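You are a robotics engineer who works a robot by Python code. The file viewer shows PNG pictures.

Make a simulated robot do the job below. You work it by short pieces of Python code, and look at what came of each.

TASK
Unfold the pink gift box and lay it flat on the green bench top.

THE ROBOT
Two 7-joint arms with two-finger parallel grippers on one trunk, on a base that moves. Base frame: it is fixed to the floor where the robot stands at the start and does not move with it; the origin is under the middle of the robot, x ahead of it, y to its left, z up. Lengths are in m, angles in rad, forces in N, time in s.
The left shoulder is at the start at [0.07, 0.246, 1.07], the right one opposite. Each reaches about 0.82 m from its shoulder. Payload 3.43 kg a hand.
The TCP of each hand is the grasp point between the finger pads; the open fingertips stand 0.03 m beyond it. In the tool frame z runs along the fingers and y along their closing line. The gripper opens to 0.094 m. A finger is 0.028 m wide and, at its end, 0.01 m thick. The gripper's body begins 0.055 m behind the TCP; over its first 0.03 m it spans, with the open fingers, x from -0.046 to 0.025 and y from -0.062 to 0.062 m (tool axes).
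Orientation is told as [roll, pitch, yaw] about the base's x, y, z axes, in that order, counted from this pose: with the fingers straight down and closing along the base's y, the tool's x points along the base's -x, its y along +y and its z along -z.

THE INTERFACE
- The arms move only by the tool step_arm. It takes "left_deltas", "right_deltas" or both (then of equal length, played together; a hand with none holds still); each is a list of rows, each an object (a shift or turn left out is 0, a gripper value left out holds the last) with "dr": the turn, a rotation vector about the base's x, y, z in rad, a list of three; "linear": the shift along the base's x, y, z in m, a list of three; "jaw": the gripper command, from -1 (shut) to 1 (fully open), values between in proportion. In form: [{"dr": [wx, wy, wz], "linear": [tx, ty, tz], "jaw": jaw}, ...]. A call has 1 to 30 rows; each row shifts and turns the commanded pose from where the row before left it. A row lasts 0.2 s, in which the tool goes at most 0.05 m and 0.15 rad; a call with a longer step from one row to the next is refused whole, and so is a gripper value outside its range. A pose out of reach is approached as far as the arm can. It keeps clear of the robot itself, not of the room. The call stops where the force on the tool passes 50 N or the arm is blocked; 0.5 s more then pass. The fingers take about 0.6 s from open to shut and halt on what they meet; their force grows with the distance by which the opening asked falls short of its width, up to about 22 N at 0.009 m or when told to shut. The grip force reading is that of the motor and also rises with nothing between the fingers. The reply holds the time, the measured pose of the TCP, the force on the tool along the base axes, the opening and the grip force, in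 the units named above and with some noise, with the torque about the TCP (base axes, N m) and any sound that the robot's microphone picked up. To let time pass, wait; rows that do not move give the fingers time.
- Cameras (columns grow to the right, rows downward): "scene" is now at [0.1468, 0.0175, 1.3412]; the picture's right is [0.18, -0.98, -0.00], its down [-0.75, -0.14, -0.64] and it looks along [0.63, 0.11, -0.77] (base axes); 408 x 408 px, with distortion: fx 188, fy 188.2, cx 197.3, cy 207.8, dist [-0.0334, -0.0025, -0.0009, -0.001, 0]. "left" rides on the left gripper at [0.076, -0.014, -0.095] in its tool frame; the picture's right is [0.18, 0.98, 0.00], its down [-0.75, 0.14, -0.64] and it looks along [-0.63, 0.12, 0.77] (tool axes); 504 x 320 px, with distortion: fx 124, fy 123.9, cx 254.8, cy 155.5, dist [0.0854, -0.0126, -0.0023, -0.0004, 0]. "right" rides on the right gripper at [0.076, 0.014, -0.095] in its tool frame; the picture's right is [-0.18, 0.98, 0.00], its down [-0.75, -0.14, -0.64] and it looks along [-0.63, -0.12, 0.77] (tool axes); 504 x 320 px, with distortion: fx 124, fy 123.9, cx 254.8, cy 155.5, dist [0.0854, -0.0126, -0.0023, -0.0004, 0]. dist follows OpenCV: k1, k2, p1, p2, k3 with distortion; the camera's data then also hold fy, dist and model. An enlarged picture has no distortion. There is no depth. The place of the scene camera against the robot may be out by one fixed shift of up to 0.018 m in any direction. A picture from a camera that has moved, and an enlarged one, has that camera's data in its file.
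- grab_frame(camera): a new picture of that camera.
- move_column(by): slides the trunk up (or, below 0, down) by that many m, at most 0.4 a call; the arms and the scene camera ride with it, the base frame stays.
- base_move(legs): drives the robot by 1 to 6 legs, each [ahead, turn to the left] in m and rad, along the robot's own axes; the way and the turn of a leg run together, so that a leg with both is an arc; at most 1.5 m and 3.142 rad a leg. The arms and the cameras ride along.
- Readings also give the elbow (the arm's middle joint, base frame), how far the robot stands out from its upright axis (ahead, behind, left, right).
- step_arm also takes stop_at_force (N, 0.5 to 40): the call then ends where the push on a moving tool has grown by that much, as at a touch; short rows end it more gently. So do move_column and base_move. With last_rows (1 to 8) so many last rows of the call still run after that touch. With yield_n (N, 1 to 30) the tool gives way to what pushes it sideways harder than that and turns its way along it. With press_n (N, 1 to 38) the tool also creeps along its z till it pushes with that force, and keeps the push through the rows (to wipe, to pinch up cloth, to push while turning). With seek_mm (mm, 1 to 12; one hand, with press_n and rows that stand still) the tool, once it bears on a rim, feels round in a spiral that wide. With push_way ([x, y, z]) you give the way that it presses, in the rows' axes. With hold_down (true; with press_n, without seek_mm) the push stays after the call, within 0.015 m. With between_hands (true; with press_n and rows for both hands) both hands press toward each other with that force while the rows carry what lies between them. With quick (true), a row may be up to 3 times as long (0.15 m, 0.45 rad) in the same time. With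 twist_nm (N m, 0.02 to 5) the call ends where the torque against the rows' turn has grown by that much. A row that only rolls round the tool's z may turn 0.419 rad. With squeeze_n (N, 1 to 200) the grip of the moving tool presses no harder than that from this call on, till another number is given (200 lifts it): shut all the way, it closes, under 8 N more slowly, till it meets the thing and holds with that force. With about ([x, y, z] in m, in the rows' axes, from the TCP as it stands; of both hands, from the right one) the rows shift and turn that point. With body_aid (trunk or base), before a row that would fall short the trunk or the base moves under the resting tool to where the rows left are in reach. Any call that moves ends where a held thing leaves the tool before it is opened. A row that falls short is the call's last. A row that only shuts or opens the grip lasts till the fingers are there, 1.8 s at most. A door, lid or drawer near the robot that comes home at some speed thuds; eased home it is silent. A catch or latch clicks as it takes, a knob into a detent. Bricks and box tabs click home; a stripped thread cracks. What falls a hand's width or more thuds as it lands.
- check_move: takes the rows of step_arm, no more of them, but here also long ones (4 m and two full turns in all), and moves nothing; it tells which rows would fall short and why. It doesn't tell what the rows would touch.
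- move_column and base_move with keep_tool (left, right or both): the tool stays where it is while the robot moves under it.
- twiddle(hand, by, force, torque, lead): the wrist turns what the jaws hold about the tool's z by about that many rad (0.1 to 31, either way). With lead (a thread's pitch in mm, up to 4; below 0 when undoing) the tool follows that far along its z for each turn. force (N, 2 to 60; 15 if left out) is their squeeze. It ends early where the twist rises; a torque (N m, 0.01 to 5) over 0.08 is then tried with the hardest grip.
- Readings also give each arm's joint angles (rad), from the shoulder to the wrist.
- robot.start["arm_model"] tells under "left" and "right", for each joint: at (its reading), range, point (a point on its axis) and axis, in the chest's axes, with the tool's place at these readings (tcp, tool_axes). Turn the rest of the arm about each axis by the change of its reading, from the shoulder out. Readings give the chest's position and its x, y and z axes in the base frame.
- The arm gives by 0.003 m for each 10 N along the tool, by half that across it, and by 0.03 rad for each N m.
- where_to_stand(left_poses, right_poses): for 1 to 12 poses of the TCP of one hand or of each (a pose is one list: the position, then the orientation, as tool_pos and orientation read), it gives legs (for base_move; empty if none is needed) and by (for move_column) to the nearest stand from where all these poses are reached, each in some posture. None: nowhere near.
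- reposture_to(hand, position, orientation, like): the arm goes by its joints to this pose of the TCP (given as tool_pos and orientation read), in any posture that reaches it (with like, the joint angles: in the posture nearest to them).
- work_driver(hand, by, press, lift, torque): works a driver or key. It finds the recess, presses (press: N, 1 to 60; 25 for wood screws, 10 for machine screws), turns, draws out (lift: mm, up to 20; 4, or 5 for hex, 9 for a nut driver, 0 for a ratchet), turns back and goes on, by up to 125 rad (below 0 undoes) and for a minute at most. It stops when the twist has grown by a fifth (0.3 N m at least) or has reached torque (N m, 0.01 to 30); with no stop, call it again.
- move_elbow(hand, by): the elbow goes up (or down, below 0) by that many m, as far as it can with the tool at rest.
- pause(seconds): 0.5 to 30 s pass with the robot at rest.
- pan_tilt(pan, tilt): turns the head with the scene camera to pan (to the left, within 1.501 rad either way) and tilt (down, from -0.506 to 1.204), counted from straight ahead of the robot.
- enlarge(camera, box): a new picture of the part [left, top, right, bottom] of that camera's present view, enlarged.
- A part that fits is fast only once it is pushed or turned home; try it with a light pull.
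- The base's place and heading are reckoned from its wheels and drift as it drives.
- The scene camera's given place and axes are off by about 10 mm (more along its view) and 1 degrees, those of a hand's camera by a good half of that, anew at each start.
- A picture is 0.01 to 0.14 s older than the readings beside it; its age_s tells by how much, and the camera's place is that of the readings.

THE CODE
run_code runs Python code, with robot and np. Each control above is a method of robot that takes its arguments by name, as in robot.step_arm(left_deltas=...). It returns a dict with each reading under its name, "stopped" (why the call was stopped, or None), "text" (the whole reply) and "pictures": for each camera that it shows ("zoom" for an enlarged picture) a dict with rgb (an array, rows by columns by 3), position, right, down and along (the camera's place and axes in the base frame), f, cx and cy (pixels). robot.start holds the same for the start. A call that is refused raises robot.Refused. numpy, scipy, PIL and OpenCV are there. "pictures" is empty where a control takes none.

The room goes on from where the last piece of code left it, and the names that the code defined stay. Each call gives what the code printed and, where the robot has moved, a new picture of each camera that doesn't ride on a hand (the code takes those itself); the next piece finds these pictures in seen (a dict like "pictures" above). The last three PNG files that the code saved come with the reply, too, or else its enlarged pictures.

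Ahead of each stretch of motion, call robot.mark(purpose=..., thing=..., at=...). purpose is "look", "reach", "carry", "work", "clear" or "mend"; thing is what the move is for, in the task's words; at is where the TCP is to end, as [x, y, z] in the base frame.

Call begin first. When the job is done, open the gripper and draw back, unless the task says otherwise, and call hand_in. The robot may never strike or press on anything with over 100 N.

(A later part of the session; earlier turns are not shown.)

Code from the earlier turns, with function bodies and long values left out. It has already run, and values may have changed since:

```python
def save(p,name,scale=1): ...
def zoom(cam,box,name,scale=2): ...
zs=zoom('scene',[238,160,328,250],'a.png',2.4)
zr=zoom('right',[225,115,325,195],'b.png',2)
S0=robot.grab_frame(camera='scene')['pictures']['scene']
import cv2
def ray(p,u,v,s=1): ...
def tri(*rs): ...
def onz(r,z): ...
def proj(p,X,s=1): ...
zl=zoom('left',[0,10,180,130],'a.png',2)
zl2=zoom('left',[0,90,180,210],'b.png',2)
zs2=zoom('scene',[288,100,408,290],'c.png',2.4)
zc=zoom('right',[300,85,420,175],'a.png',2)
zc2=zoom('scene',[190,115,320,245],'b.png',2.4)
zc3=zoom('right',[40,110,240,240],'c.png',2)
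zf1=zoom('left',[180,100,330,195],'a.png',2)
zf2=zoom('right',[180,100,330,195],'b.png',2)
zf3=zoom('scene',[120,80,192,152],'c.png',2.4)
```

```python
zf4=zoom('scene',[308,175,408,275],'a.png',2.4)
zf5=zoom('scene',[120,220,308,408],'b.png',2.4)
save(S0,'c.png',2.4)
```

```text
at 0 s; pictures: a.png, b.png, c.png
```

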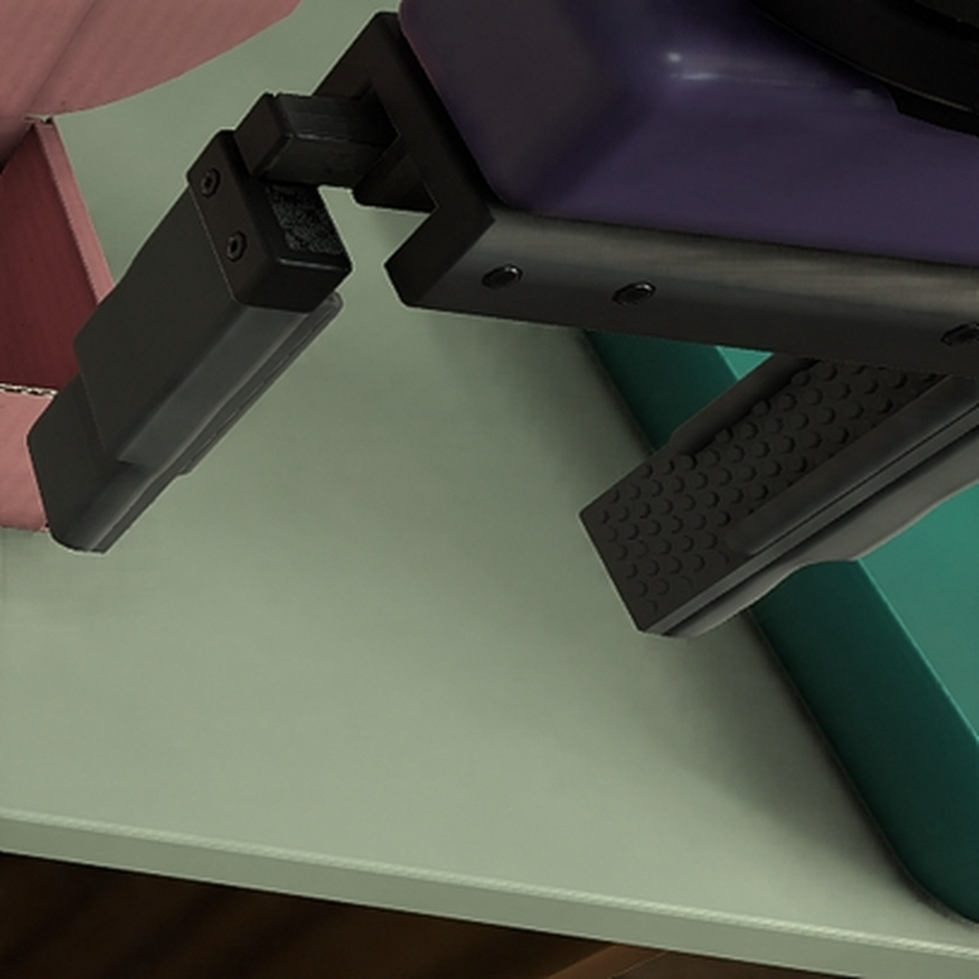

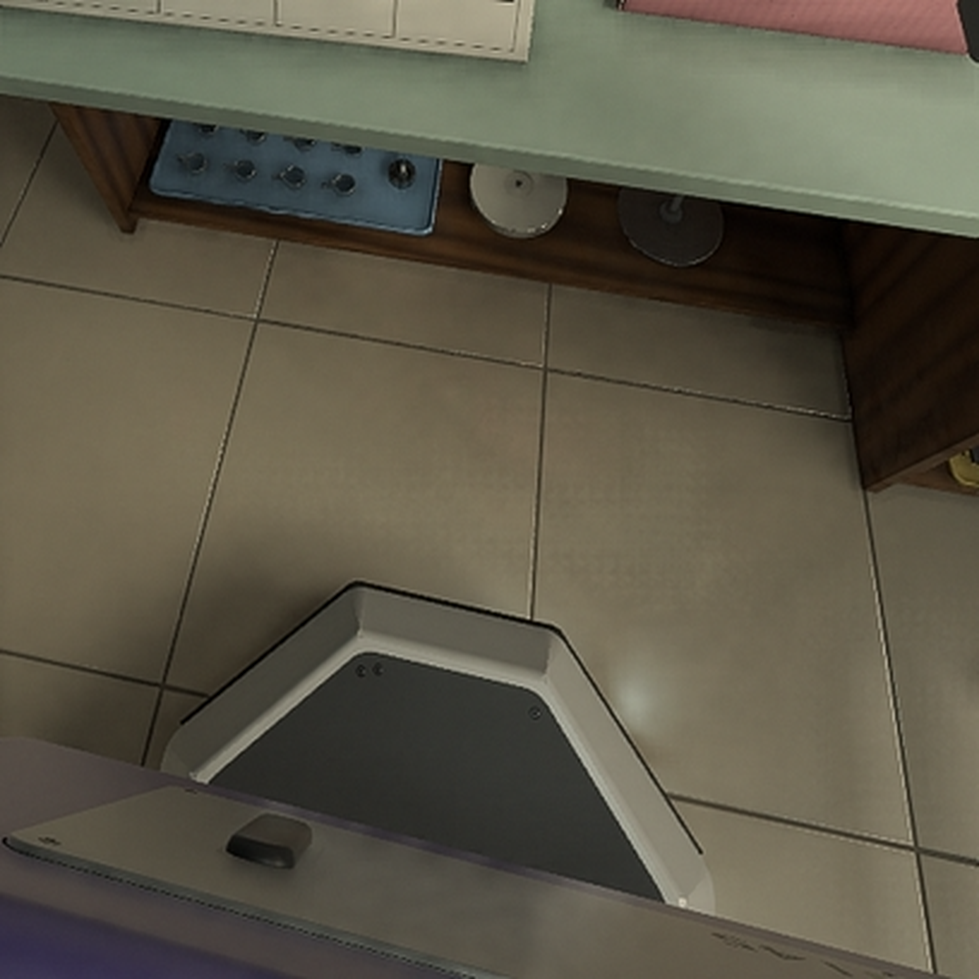

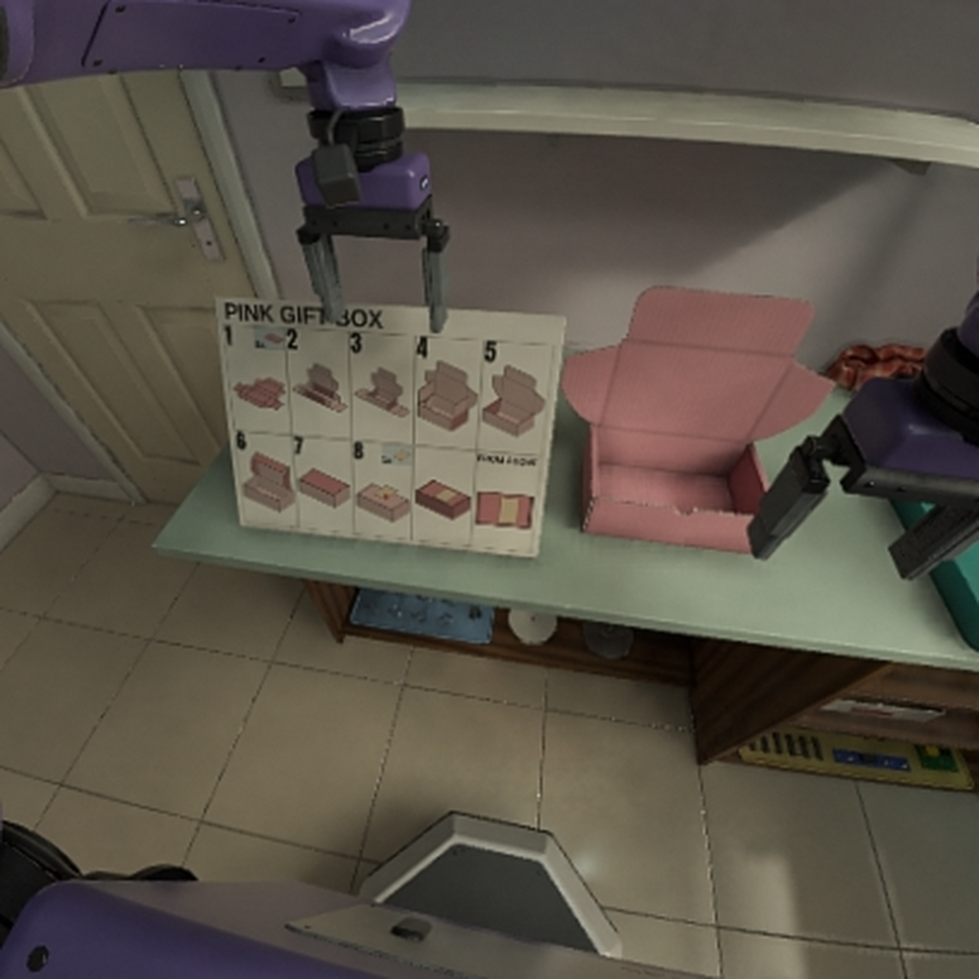

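```python
from scipy.spatial.transform import Rotation as Ro
from scipy.optimize import least_squares
RD=np.diag([-1.,1,-1])
def Rtool(o): return Ro.from_euler('xyz',o).as_matrix()@RD
def camR(p):
    M=np.stack([p['right'],p['down'],p['along']],1); U,_,Vt=np.linalg.svd(M); return U@Vt
def corr(p,c):
    q=dict(p); R=camR(p); q['position']=np.array(p['position'])+R@c[:3]; R2=R@Ro.from_rotvec(c[3:]).as_matrix()
    q['right'],q['down'],q['along']=R2.T; return q
st=robot.start
TL=(np.array(st['left_tool_pos']),Rtool(st['left_orientation'])); TR=(np.array(st['right_tool_pos']),Rtool(st['right_orientation']))
obs=[] # name,cam,pic,u,v,s
def O(n,*l):
    for cam,p,u,v,s in l: obs.append((n,cam,p,u,v,s))
S,Lc,Rc='scene','left','right'
O('nR',(S,zs,548,567,2.4),(Rc,zr,470,318,2),(Lc,zl,358,196,2))
O('nL',(S,zs,467,554,2.4),(Rc,zr,527,307,2),(Lc,zl,428,207,2))
O('fBR',(S,zs,697,428,2.4),(Rc,zr,313,457,2),(Lc,zl,470,473,2))
O('FBR',(S,zs,813,764,2.4),(Rc,zr,222,250,2),(Lc,zl,260,138,2))
O('FTR',(Rc,zr,205,360,2),(Lc,zl,14,129,2))
O('FTL',(S,zs,98,511,2.4),(Lc,zl,731,264,2))
O('FBL',(S,zs,47,665,2.4),(Lc,zl,835,248,2))
O('BTR',(S,zs,818,267,2.4),(Lc,zl,316,526,2))
O('lidTL',(S,zc2,512,208,2.4),(Lc,zl2,594,362,2))
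O('cBR',(S,zc2,249,881,2.4),(Lc,zl,945,120,2),(Rc,zc,311,210,2))
O('cTR',(S,zc2,339,139,2.4),(Lc,zl2,660,380,2))
O('cf1',(S,zc2,229,864,2.4),(Rc,zc,344,218,2))
O('cf2',(S,zc2,302,226,2.4),(Lc,zl2,735,287,2))
O('a1',(S,zc2,237,691,2.4),(Rc,zc,425,385,2),(Lc,zl,922,265,2))
O('a2',(S,zc2,229,790,2.4),(Rc,zc,384,287,2),(Lc,zl,951,189,2))
O('a3',(S,zc2,66,677,2.4),(Rc,zc,630,346,2))
O('a4',(S,zc2,60,774,2.4),(Rc,zc,580,246,2))
O('g34',(S,zf3,727,817,2.4),(Lc,zf1,435,364,2))
O('g23',(S,zf3,358,793,2.4),(Lc,zf1,731,394,2))
fobs=[(TL,1,-1,Lc,zf1,202,125,2),(TL,-1,-1,Lc,zf1,208,277,2),(TL,1,1,Lc,zf1,813,233,2),(TL,-1,1,Lc,zf1,752,360,2),
(TR,1,-1,Rc,zf2,213,209,2),(TR,-1,-1,Rc,zf2,269,332,2),(TR,1,1,Rc,zf2,779,107,2),(TR,-1,1,Rc,zf2,776,258,2),
(TL,1,1,S,zf3,279,750,2.4),(TL,-1,1,S,zf3,337,677,2.4),(TL,1,-1,S,zf3,809,801,2.4),
(TR,1,-1,S,zf4,639,630,2.4),(TR,-1,-1,S,zf4,580,514,2.4),(TR,1,1,S,zf4,104,552,2.4)]
names=sorted({o[0] for o in obs})
X0=np.array([tri(*[ray(p,u,v,s) for n,c,p,u,v,s in obs if n==k])[0] for k in names])
ci={S:0,Lc:1,Rc:2}
def res(x):
    C=x[:18].reshape(3,6); a,w,b=x[18:21]; dT=x[21:27].reshape(2,3); X=x[27:].reshape(-1,3); out=[]
    for n,c,p,u,v,s in obs:
        out+=list((proj(corr(p,C[ci[c]]),X[names.index(n)],s)[0]-[u,v])/2.0)
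    for T,sx,sy,c,p,u,v,s in fobs:
        P=T[0]+T[1]@np.array([sx*a,sy*w,b])
        if c==S: P=P+dT[0 if T is TL else 1]
        out+=list((proj(corr(p,C[ci[c]]),P,s)[0]-[u,v])/2.5)
    out+=list(C[0,:3]/0.012)+list(C[0,3:]/0.015)+list(C[1:,:3].ravel()/0.005)+list(C[1:,3:].ravel()/0.009)
    out+=[(a-0.013)/0.002,(w-0.047)/0.0007,(b-0.03)/0.001]+list(dT.ravel()/0.0008)
    g=lambda n:X[names.index(n)]
    out+=[(g('FTR')[2]-g('FTL')[2])/0.001,(g('FBR')[2]-g('FBL')[2])/0.001,(g('BTR')[2]-g('FTR')[2])/0.002,(g('cBR')[2]-g('FBL')[2])/0.003,(g('fBR')[2]-g('FBL')[2]-0.002)/0.002]
    return np.array(out)
x0=np.r_[np.zeros(18),0.013,0.047,0.03,np.zeros(6),X0.ravel()]
sol=least_squares(res,x0,x_scale=0.01,loss='soft_l1'); x=sol.x
np.set_printoptions(precision=4,suppress=True,linewidth=150)
print(sol.cost,x[:18].reshape(3,6),x[18:27]); 
CC={k:x[:18].reshape(3,6)[i] for k,i in ci.items()}
PT=dict(zip(names,x[27:].reshape(-1,3)))
for k,v in PT.items(): print(k,v)
print(np.round(sol.fun,1))
```

```text
16.993939950095502 [[-0.0188  0.0081  0.0274  0.0077 -0.0047 -0.0018]
 [-0.0004 -0.002   0.0071  0.0054  0.0031 -0.0013]
 [-0.0024  0.0035 -0.004  -0.0033  0.006   0.008 ]] [ 0.0136  0.0482  0.0299 -0.0002 -0.     -0.0002 -0.0001 -0.0003  0.0001]
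BTR [ 0.702  -0.2727  0.8751]
FBL [ 0.5523 -0.0421  0.8006]
FBR [ 0.5574 -0.2754  0.8004]
FTL [ 0.5532 -0.0431  0.8747]
FTR [ 0.5574 -0.2758  0.8746]
a1 [0.5382 0.0321 0.8779]
a2 [0.5159 0.0304 0.8395]
a3 [0.5356 0.1049 0.8758]
a4 [0.5125 0.1032 0.838 ]
cBR [0.4963 0.0156 0.8016]
cTR [0.6462 0.0246 1.0648]
cf1 [0.4986 0.0256 0.8092]
cf2 [0.6305 0.0334 1.0381]
fBR [ 0.6969 -0.2636  0.8035]
g23 [0.6173 0.2755 1.0374]
g34 [0.622  0.1945 1.0374]
lidTL [ 0.6972 -0.05    1.0158]
nL [ 0.5556 -0.1477  0.8741]
nR [ 0.556  -0.1701  0.8744]
[-0.2  0.  -0.1 -0.1 -0.2  0.2 -0.3  2.   0.3  0.4 -0.7  1.1  0.  -1.3 -0.9 -0.5  0.6 -1.   0.4 -0.5  0.1  0.1  0.4 -0.8  0.2  0.1 -0.1 -0.  -0.7
  0.8 -1.1  1.1  0.1 -0.2  0.2 -0.3 -0.1  0.4 -0.1  0.5 -0.   0.  -0.   0.   0.4  0.4  0.1  0.2  0.3  0.   0.2 -0.5  0.2 -0.4  0.   0.1  0.   0.1
  0.2 -0.3  0.2 -0.2  0.9  0.5  0.4  0.3  0.3  0.  -0.1 -0.  -0.1  0.3  0.1 -0.3  0.  -0.3 -0.1 -0.3  0.  -0.1 -0.  -0.1 -0.   0.  -0.   0.  -0.
  0.  -0.   0.   0.1  0.  -0.1  0.   0.3 -0.3 -0.4  0.3 -0.2  0.3  0.   0.   0.   0.5 -0.1 -2.9  0.7  0.1 -0.2 -0.2 -0.4 -0.1  0.2  0.1 -0.3 -0.4
 -0.1  0.1 -1.6  0.7  2.3  0.5 -0.3 -0.1 -0.1 -0.4  1.4 -0.5  0.7 -0.8  0.6  0.3 -0.1 -0.4  0.7  0.9  0.3  1.7 -0.1 -0.3 -0.  -0.2 -0.2 -0.4  0.1
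 -0.1 -0.2  0.3  0.3  0.4]
at 0 s; pictures: none, as the robot has not moved
```

```python
def cs(p): return corr(p,CC['scene'])
def cl(p): return corr(p,CC['left'])
def cr(p): return corr(p,CC['right'])
ZB=0.80
print('bench front',[onz(ray(cs(zf4),u,v,2.4),ZB) for u,v in[(0,812),(978,948)]], onz(ray(cs(S0),155,546,2.4),ZB))
print('bench back',onz(ray(cs(zc2),350,238,2.4),ZB),onz(ray(cs(zs2),510,305,2.4),ZB),onz(ray(cl(zl2),560,447,2),ZB),onz(ray(cl(zf1),400,568,2),ZB))
print('tray foot',[onz(ray(cs(zf4),u,v,2.4),ZB) for u,v in[(585,335),(750,610),(900,865),(975,922)]])
print('tray foot r',[onz(ray(cr(zc3),u,v,2),ZB) for u,v in[(655,250),(560,132),(520,118)]])
print('tray foot l',[onz(ray(cl(zl),u,v,2),ZB) for u,v in[(0,440),(100,540)]])
print('tray rim', [onz(ray(cs(zf4),u,v,2.4),z) for u,v in[(720,348),(975,735)] for z in (0.85,0.87)], [onz(ray(cr(zc3),u,v,2),z) for u,v in[(630,295),(520,165)] for z in (0.85,0.87)])
print('cloth',[onz(ray(cs(zs2),u,v,2.4),ZB) for u,v in[(507,297),(535,325),(570,335)]])
print('lid',[ (lambda r:(r[0]+r[1]*(0.70-r[0][0])/r[1][0]).round(4))(ray(cs(zs2),u,v,2.4)) for u,v in[(150,127),(470,149),(440,262),(528,318),(80,236)]])
print('lid top',tri(ray(cs(zc2),620,43,2.4),ray(cl(zl2),330,503,2)))
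print('flapL',[ (lambda r:(r[0]+r[1]*(0.70-r[0][0])/r[1][0]).round(4))(ray(cs(zc2),u,v,2.4)) for u,v in[(337,262),(323,355),(440,474)]])
print('cabinet',[onz(ray(cs(zf5),u,v,2.4),0) for u,v in[(868,490),(850,330),(130,232)]])
print('base',[onz(ray(cs(zf5),u,v,2.4),z) for u,v in[(355,582),(555,625),(702,855),(180,722)] for z in (0.1,0.2)])
print('shelf',[[ (lambda r:(r[0]+r[1]*(xx-r[0][0])/r[1][0]).round(3))(ray(cs(S0),u,v,2.4)) for xx in (0.8,0.9,1.0,1.05)] for u,v in[(600,92),(600,135)]])
zsh=zoom('scene',[100,0,408,160],'a.png',2.4)
zsh2=zoom('left',[0,150,260,320],'b.png',2)
zsh3=zoom('left',[300,120,504,320],'c.png',2)
```

```text
bench front [array([ 0.4374, -0.2357,  0.8   ]), array([ 0.446 , -0.5261,  0.8   ])] [0.4198 0.5437 0.8   ]
bench back [ 1.0293 -0.0037  0.8   ] [ 1.0302 -0.5209  0.8   ] [ 1.0535 -0.3863  0.8   ] [1.027  0.2088 0.8   ]
tray foot [array([ 0.6974, -0.512 ,  0.8   ]), array([ 0.5666, -0.5153,  0.8   ]), array([ 0.4712, -0.5168,  0.8   ]), array([ 0.4549, -0.5299,  0.8   ])]
tray foot r [array([ 0.58  , -0.5139,  0.8   ]), array([ 0.4686, -0.5172,  0.8   ]), array([ 0.4538, -0.5362,  0.8   ])]
tray foot l [array([ 0.7284, -0.5085,  0.8   ]), array([ 0.7849, -0.5057,  0.8   ])]
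tray rim [array([ 0.6468, -0.5046,  0.85  ]), array([ 0.6257, -0.4813,  0.87  ]), array([ 0.4905, -0.5079,  0.85  ]), array([ 0.476 , -0.4844,  0.87  ])] [array([ 0.5796, -0.5101,  0.85  ]), array([ 0.5624, -0.489 ,  0.87  ]), array([ 0.4626, -0.5096,  0.85  ]), array([ 0.4527, -0.4886,  0.87  ])]
cloth [array([ 1.0443, -0.5225,  0.8   ]), array([ 0.9992, -0.5335,  0.8   ]), array([ 0.988 , -0.5603,  0.8   ])]
lid [array([ 0.7   , -0.0716,  1.0825]), array([ 0.7   , -0.2392,  1.084 ]), array([ 0.7   , -0.2582,  1.0177]), array([ 0.7   , -0.3246,  0.9867]), array([ 0.7   , -0.0498,  1.013 ])]
lid top (array([ 0.6987, -0.0725,  1.0832]), [0.0003, 0.0003])
flapL [array([0.7   , 0.0157, 0.982 ]), array([0.7   , 0.0148, 0.9341]), array([ 0.7   , -0.0507,  0.8733])]
cabinet [array([ 0.4727, -0.4976,  0.    ]), array([ 0.6699, -0.5011,  0.    ]), array([0.6209, 0.5376, 0.    ])]
base [array([0.2543, 0.109 , 0.1   ]), array([0.2461, 0.1031, 0.2   ]), array([ 0.2566, -0.1096,  0.1   ]), array([ 0.2482, -0.0975,  0.2   ]), array([ 0.1072, -0.2591,  0.1   ]), array([ 0.1111, -0.2347,  0.2   ]), array([0.1079, 0.2587, 0.1   ]), array([0.1117, 0.2405, 0.2   ])]
shelf [[array([0.8  , 0.022, 1.241]), array([0.9  , 0.019, 1.23 ]), array([1.   , 0.016, 1.219]), array([1.05 , 0.015, 1.213])], [array([0.8  , 0.015, 1.204]), array([0.9  , 0.011, 1.186]), array([1.   , 0.007, 1.169]), array([1.05 , 0.005, 1.161])]]
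at 0 s; pictures: a.png, b.png, c.png
```

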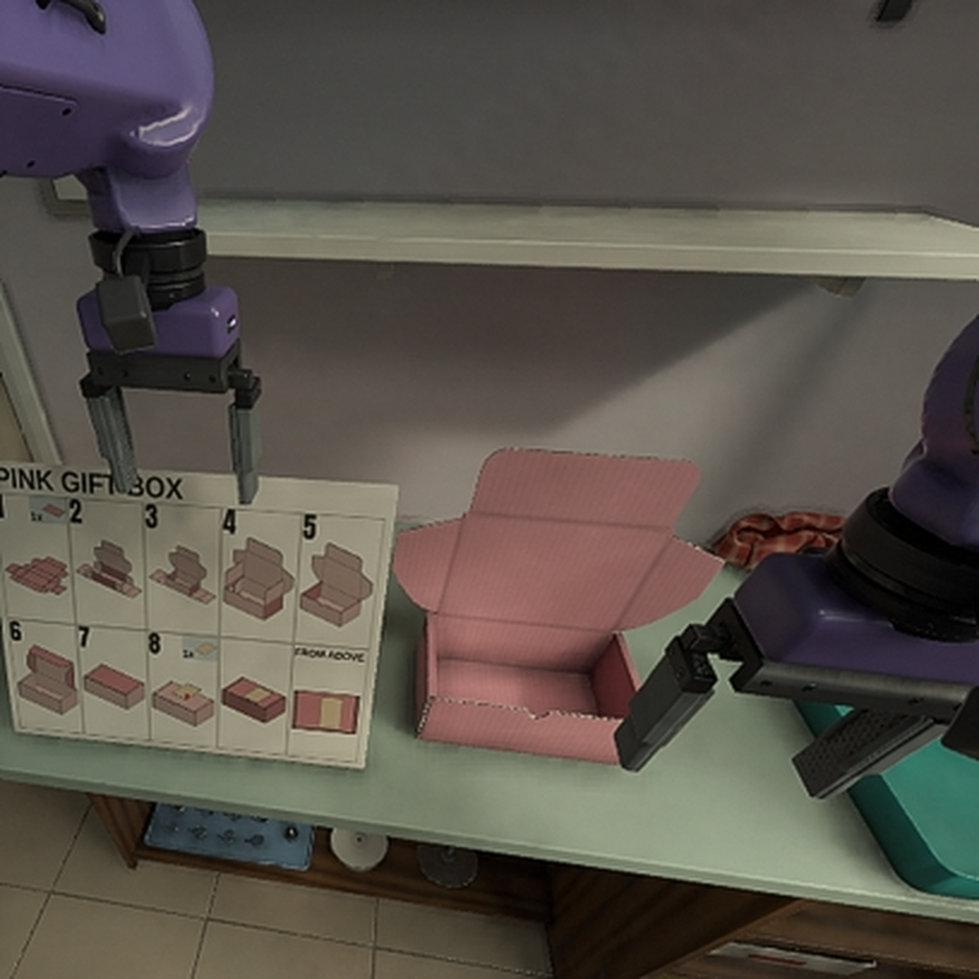

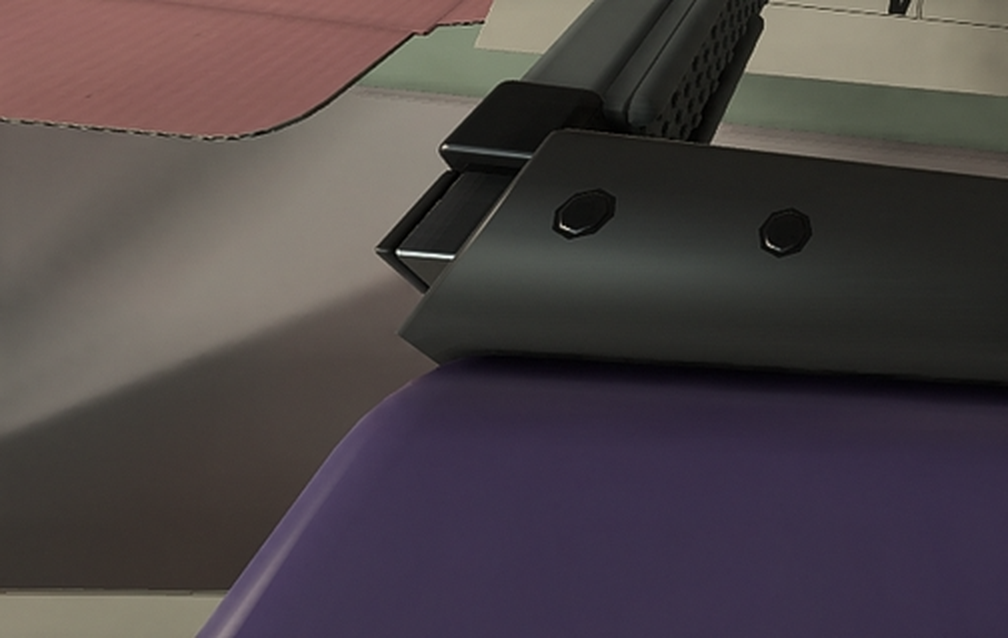

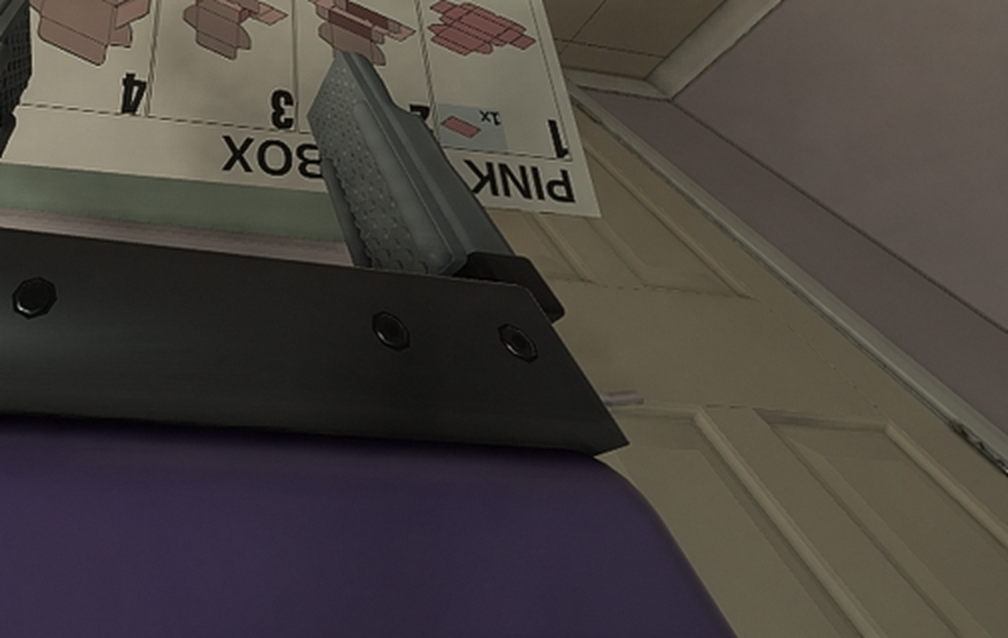

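```python
zk=zoom('right',[310,105,394,158],'a.png',2)
zk2=zoom('scene',[215,165,283,233],'b.png',2.4)
zk3=zoom('right',[226,135,310,188],'c.png',2)
print([onz(ray(cr(zr),u,v,2),0.8) for u,v in[(917,4),(900,120)]])
```

```text
[array([0.4963, 0.0164, 0.8   ]), array([0.5473, 0.0183, 0.8   ])]
at 0 s; pictures: a.png, b.png, c.png
```

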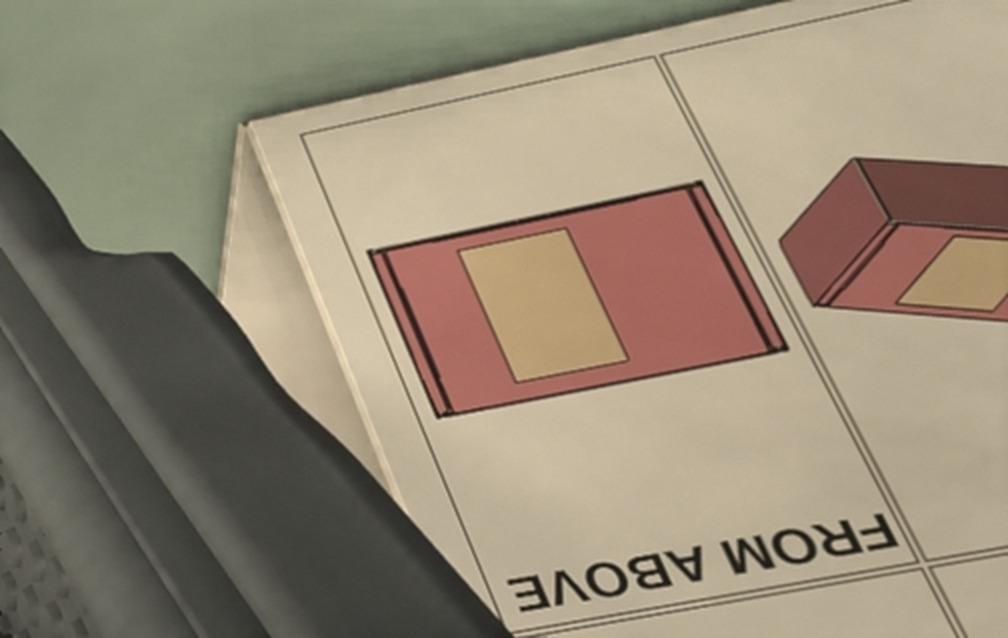

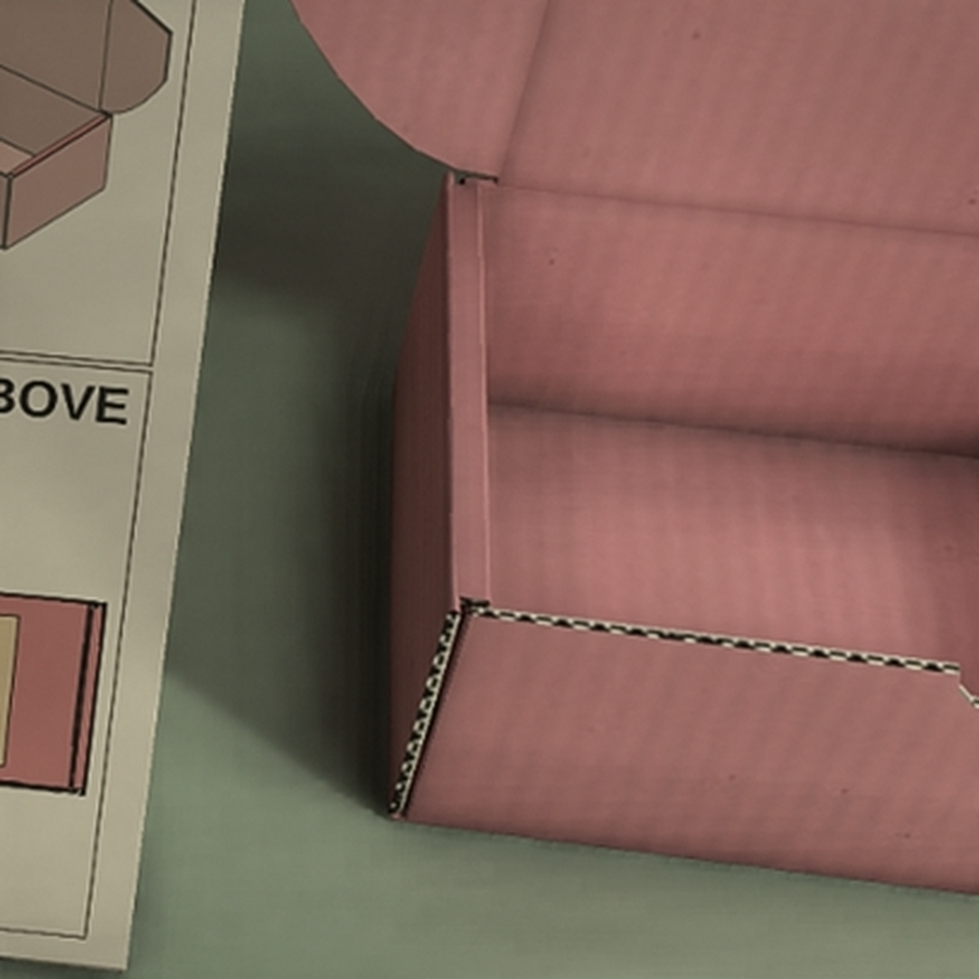

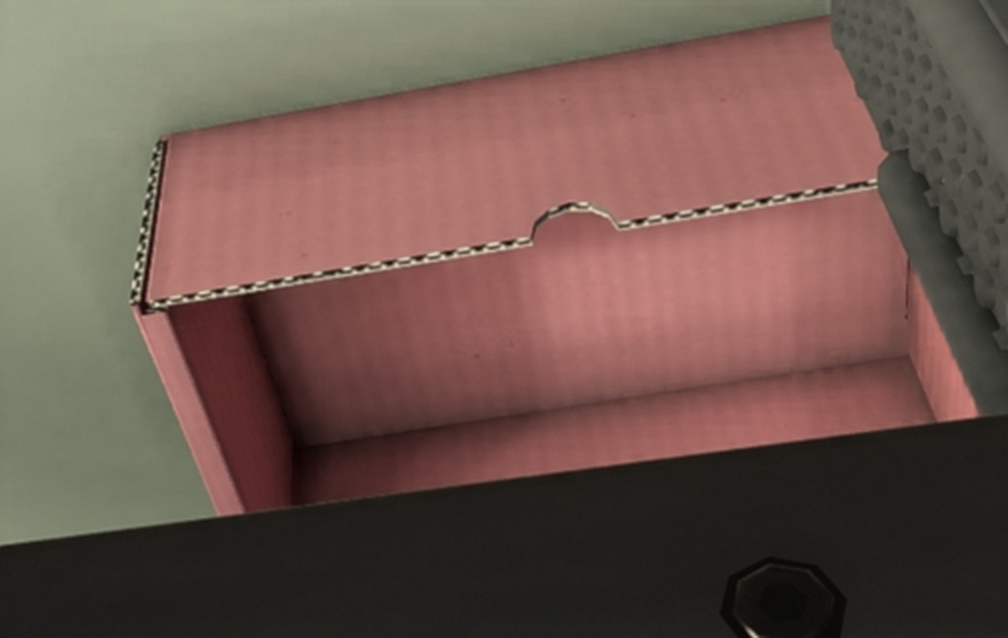

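```python
AM=robot.start['arm_model']
def fk(h,q):
    m=AM[h]; R=np.eye(3); t=np.zeros(3); pts=[]
    for i in range(7):
        p=np.array(m['point'][i]); a=np.array(m['axis'][i]); a=a/np.linalg.norm(a)
        pts.append(R@p+t)
        Ri=Ro.from_rotvec(a*(q[i]-m['at'][i])).as_matrix()
        t=t+R@(p-Ri@p); R=R@Ri
    return R@np.array(m['tcp'])+t, R@np.array(m['tool_axes']).T, np.array(pts)
def ik(h,P,Rm,q0,w=0.02):
    rg=np.array(AM[h]['range']); q0=np.clip(q0,rg[:,0]+0.031,rg[:,1]-0.031)
    def f(q):
        p,R,_=fk(h,q); return np.r_[(p-P)*10,Ro.from_matrix(R@Rm.T).as_rotvec()*2,w*(q-q0)]
    s=least_squares(f,q0,bounds=(rg[:,0]+0.03,rg[:,1]-0.03)); q=s.x
    return q,np.linalg.norm(s.fun[:3])/10,np.linalg.norm(s.fun[3:6])/2,fk(h,q)[2][3]
print(fk('left',st['left_joint angles'])[:2])
tests={'left':[([0.61,-0.12,0.833],[0,0,0]),([0.62,-0.135,0.88],[0,0,0]),([0.62,-0.03,0.83],[0.4,0,0]),([0.52,-0.1,0.83],[0,0,0]),([0.74,-0.1,0.83],[0,-0.3,0]),([0.62,-0.15,0.84],[0.7,0,0]),([0.62,-0.3,0.84],[-0.7,0,0]),([0.6,-0.2,0.833],[0,0,-1.57]),([0.6,-0.2,0.833],[0,0,1.57]),([0.9,-0.2,0.83],[0,-0.8,0])],
'right':[([0.62,-0.271,0.88],[0,0,0]),([0.62,-0.44,0.83],[0,0,0]),([0.5,-0.25,0.83],[0,0,0]),([0.76,-0.3,0.83],[0,-0.3,0]),([0.62,-0.25,0.84],[-0.7,0,0]),([0.62,-0.2,0.84],[0.7,0,0]),([0.6,-0.3,0.833],[0,0,1.57]),([0.6,-0.3,0.833],[0,0,-1.57]),([0.9,-0.3,0.83],[0,-0.8,0])]}
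for dz in (0,0.1):
  ch=np.array([0.15,-0.2,1.07+dz]); print('dz',dz)
  for h in tests:
    for P,o in tests[h]:
        q,e1,e2,el=ik(h,np.array(P)-ch,Rtool(o),np.array(AM[h]['at']))
        print(h,P,o,np.round(q,2),round(e1,3),round(e2,2),np.round(el+ch,2))
print(robot.where_to_stand(left_poses=[p+o for p,o in tests['left']],right_poses=[p+o for p,o in tests['right']]))
```

```text
(array([0.5521, 0.1992, 0.0516]), array([[-1.    , -0.0008,  0.0003],
       [-0.0008,  1.    , -0.0005],
       [-0.0003, -0.0005, -1.    ]]))
dz 0
left [0.61, -0.12, 0.833] [0, 0, 0] [ 2.47 -0.16  0.37  1.84  0.01 -0.73  0.73] 0.0 0.0 [ 0.42 -0.01  1.28]
left [0.62, -0.135, 0.88] [0, 0, 0] [ 2.55 -0.14  0.42  1.78  0.06 -0.89  0.79] 0.0 0.0 [ 0.4  -0.01  1.29]
left [0.62, -0.03, 0.83] [0.4, 0, 0] [ 2.46 -0.31  0.23  1.82 -0.17 -0.92  0.93] 0.0 0.0 [ 0.41 -0.05  1.26]
left [0.52, -0.1, 0.83] [0, 0, 0] [ 2.66 -0.16  0.42  2.2  -0.   -0.51  0.7 ] 0.0 0.0 [ 0.37 -0.01  1.31]
left [0.74, -0.1, 0.83] [0, -0.3, 0] [ 2.31 -0.21  0.22  1.54 -0.11 -0.54  0.64] 0.0 0.0 [ 0.45 -0.02  1.24]
left [0.62, -0.15, 0.84] [0.7, 0, 0] [ 2.17 -0.37  0.58  1.39 -0.3  -1.69  1.62] 0.0 0.0 [ 0.45 -0.07  1.2 ]
left [0.62, -0.3, 0.84] [-0.7, 0, 0] [ 2.09  0.07  0.73  1.66  0.14 -0.4   0.36] 0.0 0.0 [0.48 0.05 1.19]
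left [0.6, -0.2, 0.833] [0, 0, -1.57] [ 2.19  0.03  0.78  1.71 -0.59 -1.02 -0.15] 0.0 0.0 [0.47 0.04 1.22]
left [0.6, -0.2, 0.833] [0, 0, 1.57] [ 2.48 -0.37  0.45  1.71  0.2  -0.8   2.36] 0.0 0.0 [ 0.4  -0.07  1.26]
left [0.9, -0.2, 0.83] [0, -0.8, 0] [ 1.78 -0.37  0.2   0.7  -0.82 -0.53  1.24] 0.0 0.0 [ 0.49 -0.06  1.1 ]
right [0.62, -0.271, 0.88] [0, 0, 0] [ 2.26  0.29  0.79  1.8  -0.61 -1.18  1.36] 0.0 0.0 [ 0.45 -0.51  1.23]
right [0.62, -0.44, 0.83] [0, 0, 0] [ 2.26  0.76  0.59  1.94 -0.91 -1.18  1.16] 0.0 0.0 [ 0.41 -0.63  1.19]
right [0.5, -0.25, 0.83] [0, 0, 0] [ 2.31  0.22  0.79  2.17 -0.87 -0.91  1.69] 0.0 0.0 [ 0.45 -0.49  1.25]
right [0.76, -0.3, 0.83] [0, -0.3, 0] [ 2.05  0.21  0.69  1.44 -0.94 -0.92  1.23] 0.0 0.0 [ 0.49 -0.49  1.18]
right [0.62, -0.25, 0.84] [-0.7, 0, 0] [ 2.12 -0.3   0.65  1.39 -0.38 -1.76  1.7 ] 0.0 0.0 [ 0.46 -0.34  1.19]
right [0.62, -0.2, 0.84] [0.7, 0, 0] [ 1.92  0.55  0.93  1.84 -0.62 -0.57  0.82] 0.0 0.0 [ 0.47 -0.58  1.14]
right [0.6, -0.3, 0.833] [0, 0, 1.57] [ 2.    0.53  0.97  1.91 -0.95 -1.31  0.  ] 0.0 0.0 [ 0.46 -0.57  1.16]
right [0.6, -0.3, 0.833] [0, 0, -1.57] [ 2.49 -0.1   0.36  1.91 -0.06 -0.7   2.3 ] 0.0 0.0 [ 0.41 -0.41  1.28]
right [0.9, -0.3, 0.83] [0, -0.8, 0] [ 1.86  0.01  0.52  1.02 -1.49 -0.52  1.48] 0.0 0.0 [ 0.5  -0.43  1.13]
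dz 0.1
left [0.61, -0.12, 0.833] [0, 0, 0] [ 2.21 -0.27  0.28  1.74 -0.04 -0.52  0.66] 0.0 0.0 [ 0.46 -0.04  1.31]
left [0.62, -0.135, 0.88] [0, 0, 0] [ 2.31 -0.25  0.34  1.73  0.   -0.65  0.71] 0.0 0.0 [ 0.44 -0.03  1.34]
left [0.62, -0.03, 0.83] [0.4, 0, 0] [ 2.17 -0.37  0.15  1.7  -0.3  -0.75  1.01] 0.0 0.0 [ 0.46 -0.06  1.3 ]
left [0.52, -0.1, 0.83] [0, 0, 0] [ 2.35 -0.32  0.32  2.09 -0.02 -0.24  0.59] 0.0 0.0 [ 0.43 -0.05  1.34]
left [0.74, -0.1, 0.83] [0, -0.3, 0] [ 2.05 -0.29  0.12  1.43 -0.12 -0.37  0.61] 0.0 0.0 [ 0.48 -0.04  1.27]
left [0.62, -0.15, 0.84] [0.7, 0, 0] [ 1.84 -0.37  0.55  1.23 -0.52 -1.65  1.71] 0.0 0.0 [ 0.48 -0.07  1.22]
left [0.62, -0.3, 0.84] [-0.7, 0, 0] [ 1.8   0.05  0.72  1.52  0.01 -0.3   0.25] 0.0 0.0 [0.51 0.04 1.21]
left [0.6, -0.2, 0.833] [0, 0, -1.57] [ 1.99 -0.08  0.65  1.61 -0.73 -0.82 -0.17] 0.0 0.0 [0.49 0.   1.27]
left [0.6, -0.2, 0.833] [0, 0, 1.57] [ 2.17 -0.37  0.41  1.61 -0.12 -0.62  2.5 ] 0.0 0.0 [ 0.46 -0.07  1.3 ]
left [0.9, -0.2, 0.83] [0, -0.8, 0] [ 1.32 -0.37  0.27  0.2  -0.96 -0.58  1.13] 0.004 0.01 [ 0.47 -0.07  1.08]
right [0.62, -0.271, 0.88] [0, 0, 0] [ 2.05  0.23  0.72  1.74 -0.83 -0.98  1.38] 0.0 0.0 [ 0.48 -0.49  1.28]
right [0.62, -0.44, 0.83] [0, 0, 0] [ 2.    0.68  0.57  1.84 -1.11 -0.95  1.15] 0.0 0.0 [ 0.44 -0.62  1.25]
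right [0.5, -0.25, 0.83] [0, 0, 0] [ 1.96  0.21  0.76  2.06 -1.28 -0.9   1.91] 0.0 0.0 [ 0.49 -0.49  1.26]
right [0.76, -0.3, 0.83] [0, -0.3, 0] [ 1.84  0.13  0.61  1.32 -1.08 -0.75  1.25] 0.0 0.0 [ 0.51 -0.47  1.22]
right [0.62, -0.25, 0.84] [-0.7, 0, 0] [ 1.84 -0.36  0.57  1.23 -0.53 -1.66  1.72] 0.0 0.0 [ 0.48 -0.33  1.22]
right [0.62, -0.2, 0.84] [0.7, 0, 0] [ 1.67  0.49  0.92  1.7  -0.72 -0.45  0.69] 0.0 0.0 [ 0.49 -0.56  1.18]
right [0.6, -0.3, 0.833] [0, 0, 1.57] [ 1.82  0.44  0.86  1.81 -1.17 -1.1  -0.02] 0.0 0.0 [ 0.49 -0.55  1.22]
right [0.6, -0.3, 0.833] [0, 0, -1.57] [ 2.23 -0.24  0.26  1.81 -0.05 -0.47  2.18] 0.0 0.0 [ 0.46 -0.37  1.32]
right [0.9, -0.3, 0.83] [0, -0.8, 0] [ 1.61 -0.11  0.37  0.78 -1.54 -0.39  1.55] 0.0 0.0 [ 0.51 -0.4   1.15]
{'stopped': None, 'text': 'legs: [[0.0, -0.785], [0.3182, 0.0], [0.0, 0.785]]\nby: -0.1', 'legs': [[0.0, -0.785], [0.3182, 0.0], [0.0, 0.785]], 'by': -0.1, 'pictures': {}}
at 0 s; pictures: scene
```

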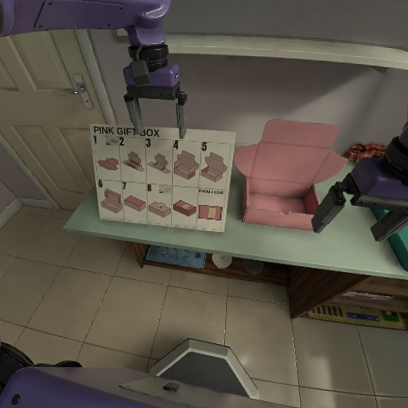

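```python
from scipy.interpolate import PchipInterpolator
from scipy.spatial.transform import Slerp
cur=dict(robot.start)
JAW={'left':1.0,'right':1.0}
def pose(h): return np.array(cur[h+'_tool_pos']),Rtool(cur[h+'_orientation'])
def show(r,full=False):
    global cur
    cur.update({k:v for k,v in r.items() if k not in('pictures',)})
    if full: print(r['text']); return
    print('t',r.get('time'),'stopped',r['stopped'])
    for h in('left','right'):
        if h+'_tool_pos' in r: print(' ',h,r[h+'_tool_pos'],r[h+'_orientation'],'F',r[h+'_ft_force'],'T',r[h+'_ft_torque'],'w',r[h+'_width'],r[h+'_grasp_force'])
    for l in r['text'].split('\n'):
        if not l.startswith(('left_','right_','time','trunk','robot x','stands','chest','head pan')): print('  |',l)
def w2j(w): return float(np.clip(w/0.047-1,-1,1))
def toR(o):
    o=np.array(o,float); return o if o.shape==(3,3) else Rtool(o)
def plan(h,wps,v=0.035,w=0.11):
    """wps: list of (pos, ori or None, jaw or None); returns dense function of s in[0,1] and its length in rows"""
    P,R=pose(h); Ps=[P];Rs=[R];Js=[JAW[h]]
    for p,o,j in wps:
        Ps.append(Ps[-1] if p is None else np.array(p,float)); Rs.append(Rs[-1] if o is None else toR(o)); Js.append(Js[-1] if j is None else j)
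    d=[max(np.linalg.norm(Ps[i+1]-Ps[i])/v,Ro.from_matrix(Rs[i+1]@Rs[i].T).magnitude()/w,abs(Js[i+1]-Js[i])*1.5,0.3) for i in range(len(wps))]
    s=np.r_[0,np.cumsum(d)]; T=s[-1]; s=s/T
    fp=PchipInterpolator(s,np.array(Ps)); fr=Slerp(s,Ro.from_matrix(np.array(Rs)))
    return (lambda t:(fp(t),fr(t).as_matrix(),float(np.interp(t,s,Js)))),T
def rows_of(f,n,ease=True):
    t=np.linspace(0,1,n+1)
    if ease: t=0.6*t+0.4*(0.5-0.5*np.cos(np.pi*t))
    t=np.clip(t,0,1); Q=[f(a) for a in t]
    return [{'linear':[float(a) for a in Q[i+1][0]-Q[i][0]],'dr':[float(a) for a in Ro.from_matrix(Q[i+1][1]@Q[i][1].T).as_rotvec()],'jaw':float(np.clip(Q[i+1][2],-1,1))} for i in range(n)]
def mkrows(left=None,right=None,v=0.035,w=0.11,n=None,ease=True):
    pl={h:plan(h,x,v,w) for h,x in(('left',left),('right',right)) if x}
    n=n or max(1,int(np.ceil(max(T for f,T in pl.values()))))
    while True:
        rows={h+'_deltas':rows_of(f,n,ease) for h,(f,T) in pl.items()}
        if all(np.linalg.norm(r['linear'])<0.0495 and np.linalg.norm(r['dr'])<0.149 for rr in rows.values() for r in rr): break
        n+=1
    return rows
def go(left=None,right=None,v=0.035,w=0.11,n=None,ease=True,check=False,tail=0,**kw):
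    rows=mkrows(left,right,v,w,n,ease)
    if check:
        print(robot.check_move(**rows)['text']); return
    for k in rows: rows[k]=rows[k]+[{} for _ in range(tail)]
    N=len(list(rows.values())[0])
    for i in range(0,N,30):
        r=robot.step_arm(**{k:x[i:i+30] for k,x in rows.items()},**kw)
        for k,x in rows.items():
            js=[a['jaw'] for a in x[i:i+30] if 'jaw' in a]
            if js: JAW[k.split('_')[0]]=js[-1]
        show(r)
        if r['stopped']: break
    return r
robot.mark(purpose='reach',thing='pink gift box',at=[0.41,0.14,1.10])
go(left=[([0.41,0.14,1.10],None,None)])
robot.mark(purpose='reach',thing='pink gift box',at=[0.577,-0.087,1.10])
r=robot.base_move(legs=[[0,-0.94],[0.29,0],[0,0.96]]); show(r,True)
robot.mark(purpose='look',thing='pink gift box',at=cur['left_tool_pos'])
r=robot.pan_tilt(pan=0.0,tilt=1.0); show(r)
```

```text
t 1.6 stopped None
  left [0.4094, 0.1353, 1.0999] [0.002, -0.002, 0.0] F [-0.5, -0.4, 1.1] T [0.05, 0.02, 0.04] w 0.0941 0.1
  right [0.3806, -0.1879, 1.0684] [0.002, -0.003, 0.001] F [0.9, 0.4, -0.2] T [-0.01, 0.0, -0.01] w 0.094 0.1
  | left joints allow a turn about the tool's z of: [5.585, -1.745]
time: 8.8
left_tool_pos: [0.568, -0.0851, 1.1018]
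left_orientation: [-0.001, 0.0, 0.012]
left_ft_force: [0.1, -0.2, -0.6]
left_ft_torque: [0.03, -0.01, 0.0]
left_width: 0.0941
left_grasp_force: 0.0
left_joint angles: [2.96, 0.37, 0.604, 1.869, 0.065, -1.613, 1.159]
left_elbow: [0.2975, 0.1119, 1.3352]
right_tool_pos: [0.5411, -0.4087, 1.0692]
right_orientation: [0.003, -0.001, 0.011]
right_ft_force: [-0.7, -0.1, 0.7]
right_ft_torque: [0.01, -0.02, 0.0]
right_width: 0.094
right_grasp_force: 0.1
right_joint angles: [2.871, 0.757, 0.737, 2.082, -0.209, -1.733, 1.407]
right_elbow: [0.312, -0.6537, 1.2799]
trunk travel left (down, up): [-0.651, 0.189]
robot x, y, heading: [0.1603, -0.2275, 0.012]
stands out: [0.468, 0.272, 0.408, 0.508]
chest position: [0.1594, -0.2255, 1.0704]
chest axes: [[0.9999, 0.0103, -0.0001], [-0.0103, 0.9999, -0.0003], [0.0001, 0.0003, 1.0]]
head pan, tilt: [0.18, 0.873]
t 9.9 stopped None
  left [0.5681, -0.0853, 1.1018] [-0.001, 0.0, 0.012] F [0.1, 0.0, 0.2] T [0.0, 0.0, 0.02] w 0.0941 0.0
  right [0.5411, -0.409, 1.0692] [0.003, -0.001, 0.011] F [-0.2, 0.2, 0.9] T [0.0, -0.01, -0.03] w 0.094 0.3
at 10 s; pictures: scene
```

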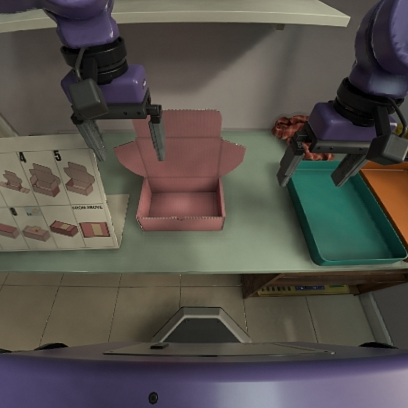

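```python
S1=robot.grab_frame(camera='scene')['pictures']['scene']; print({k:v for k,v in S1.items() if k!='rgb'})
y1=zoom('scene',[125,140,235,250],'a.png',2.4)
Lp=robot.grab_frame(camera='left')['pictures']['left']; save(Lp,'b.png',2)
Rp=robot.grab_frame(camera='right')['pictures']['right']; save(Rp,'c.png',2)
```

```text
{'position': array([ 0.2965, -0.2252,  1.33  ]), 'right': array([ 0.0108, -0.9999,  0.    ]), 'down': array([-0.8407, -0.0091, -0.5414]), 'along': array([ 0.5414,  0.0058, -0.8407]), 'f': 188.0, 'cx': 197.3, 'cy': 207.8, 'fy': 188.2, 'dist': array([-0.0334, -0.0025, -0.0009, -0.001 ,  0.    ]), 'model': 'radial', 'age_s': 0.026}
at 10 s; pictures: a.png, b.png, c.png
```

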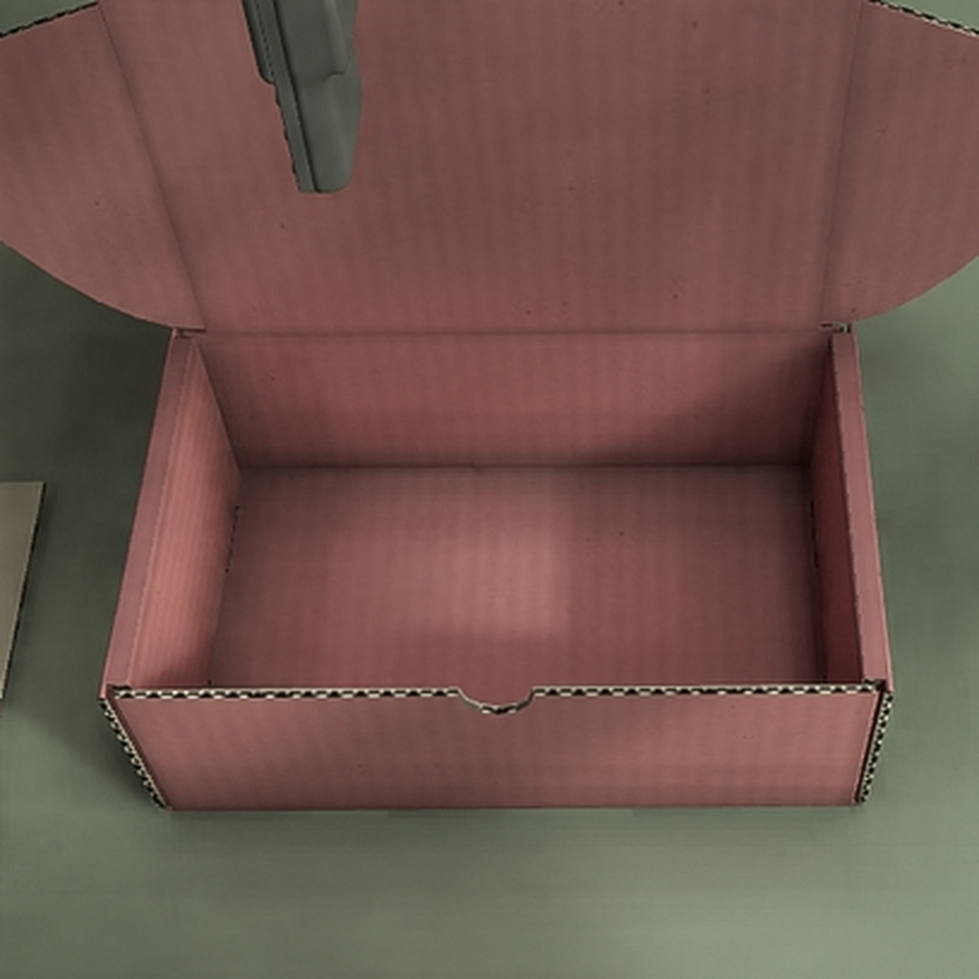

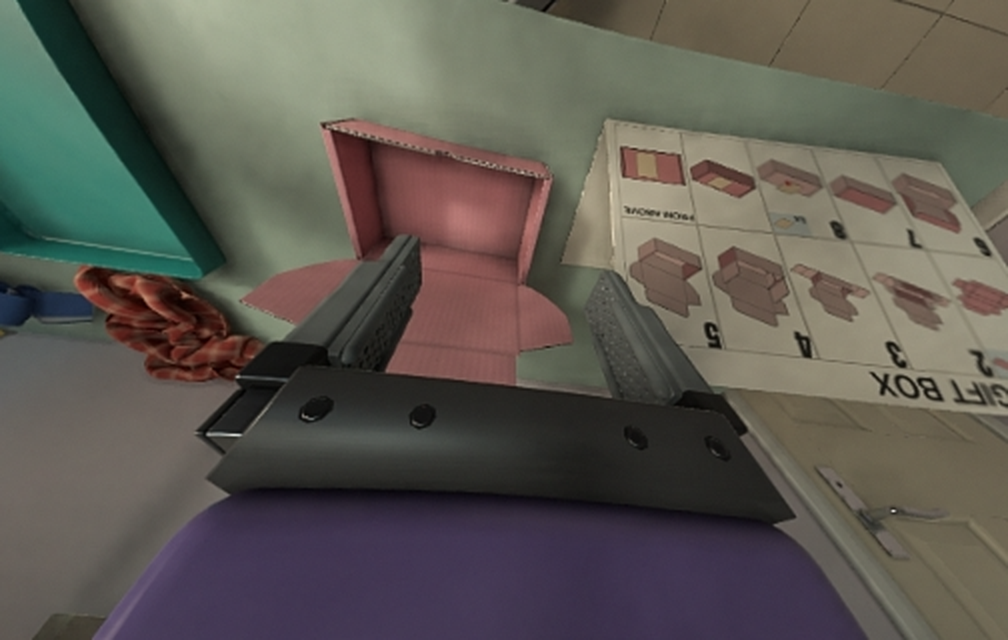

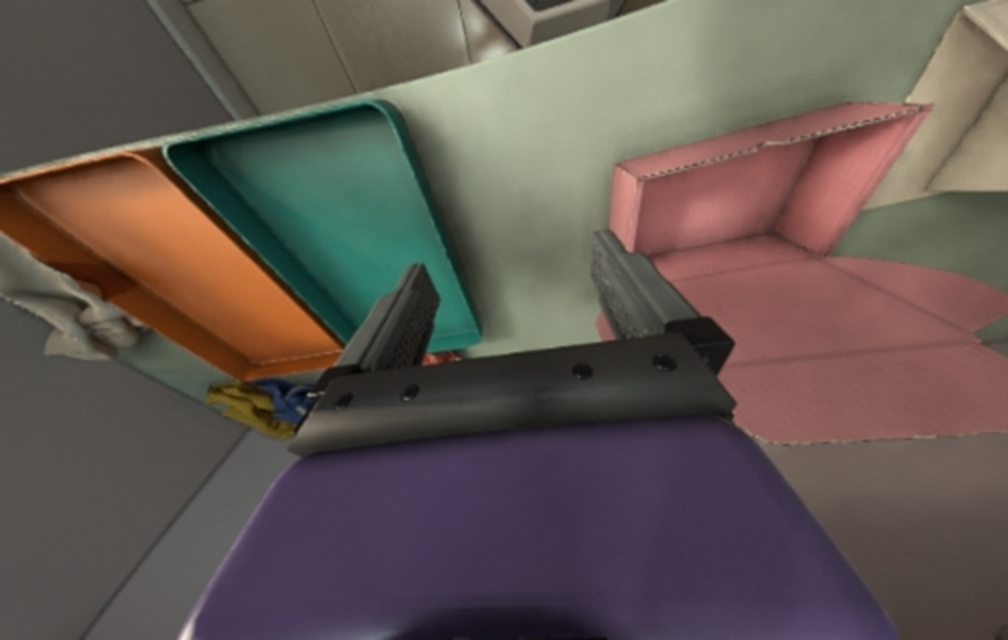

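```python
y2=zoom('left',[150,50,310,151],'a.png',2)
y3=zoom('right',[295,20,495,147],'b.png',2)
y4=zoom('scene',[60,100,180,220],'c.png',2.4)
```

```text
at 10 s; pictures: a.png, b.png, c.png
```

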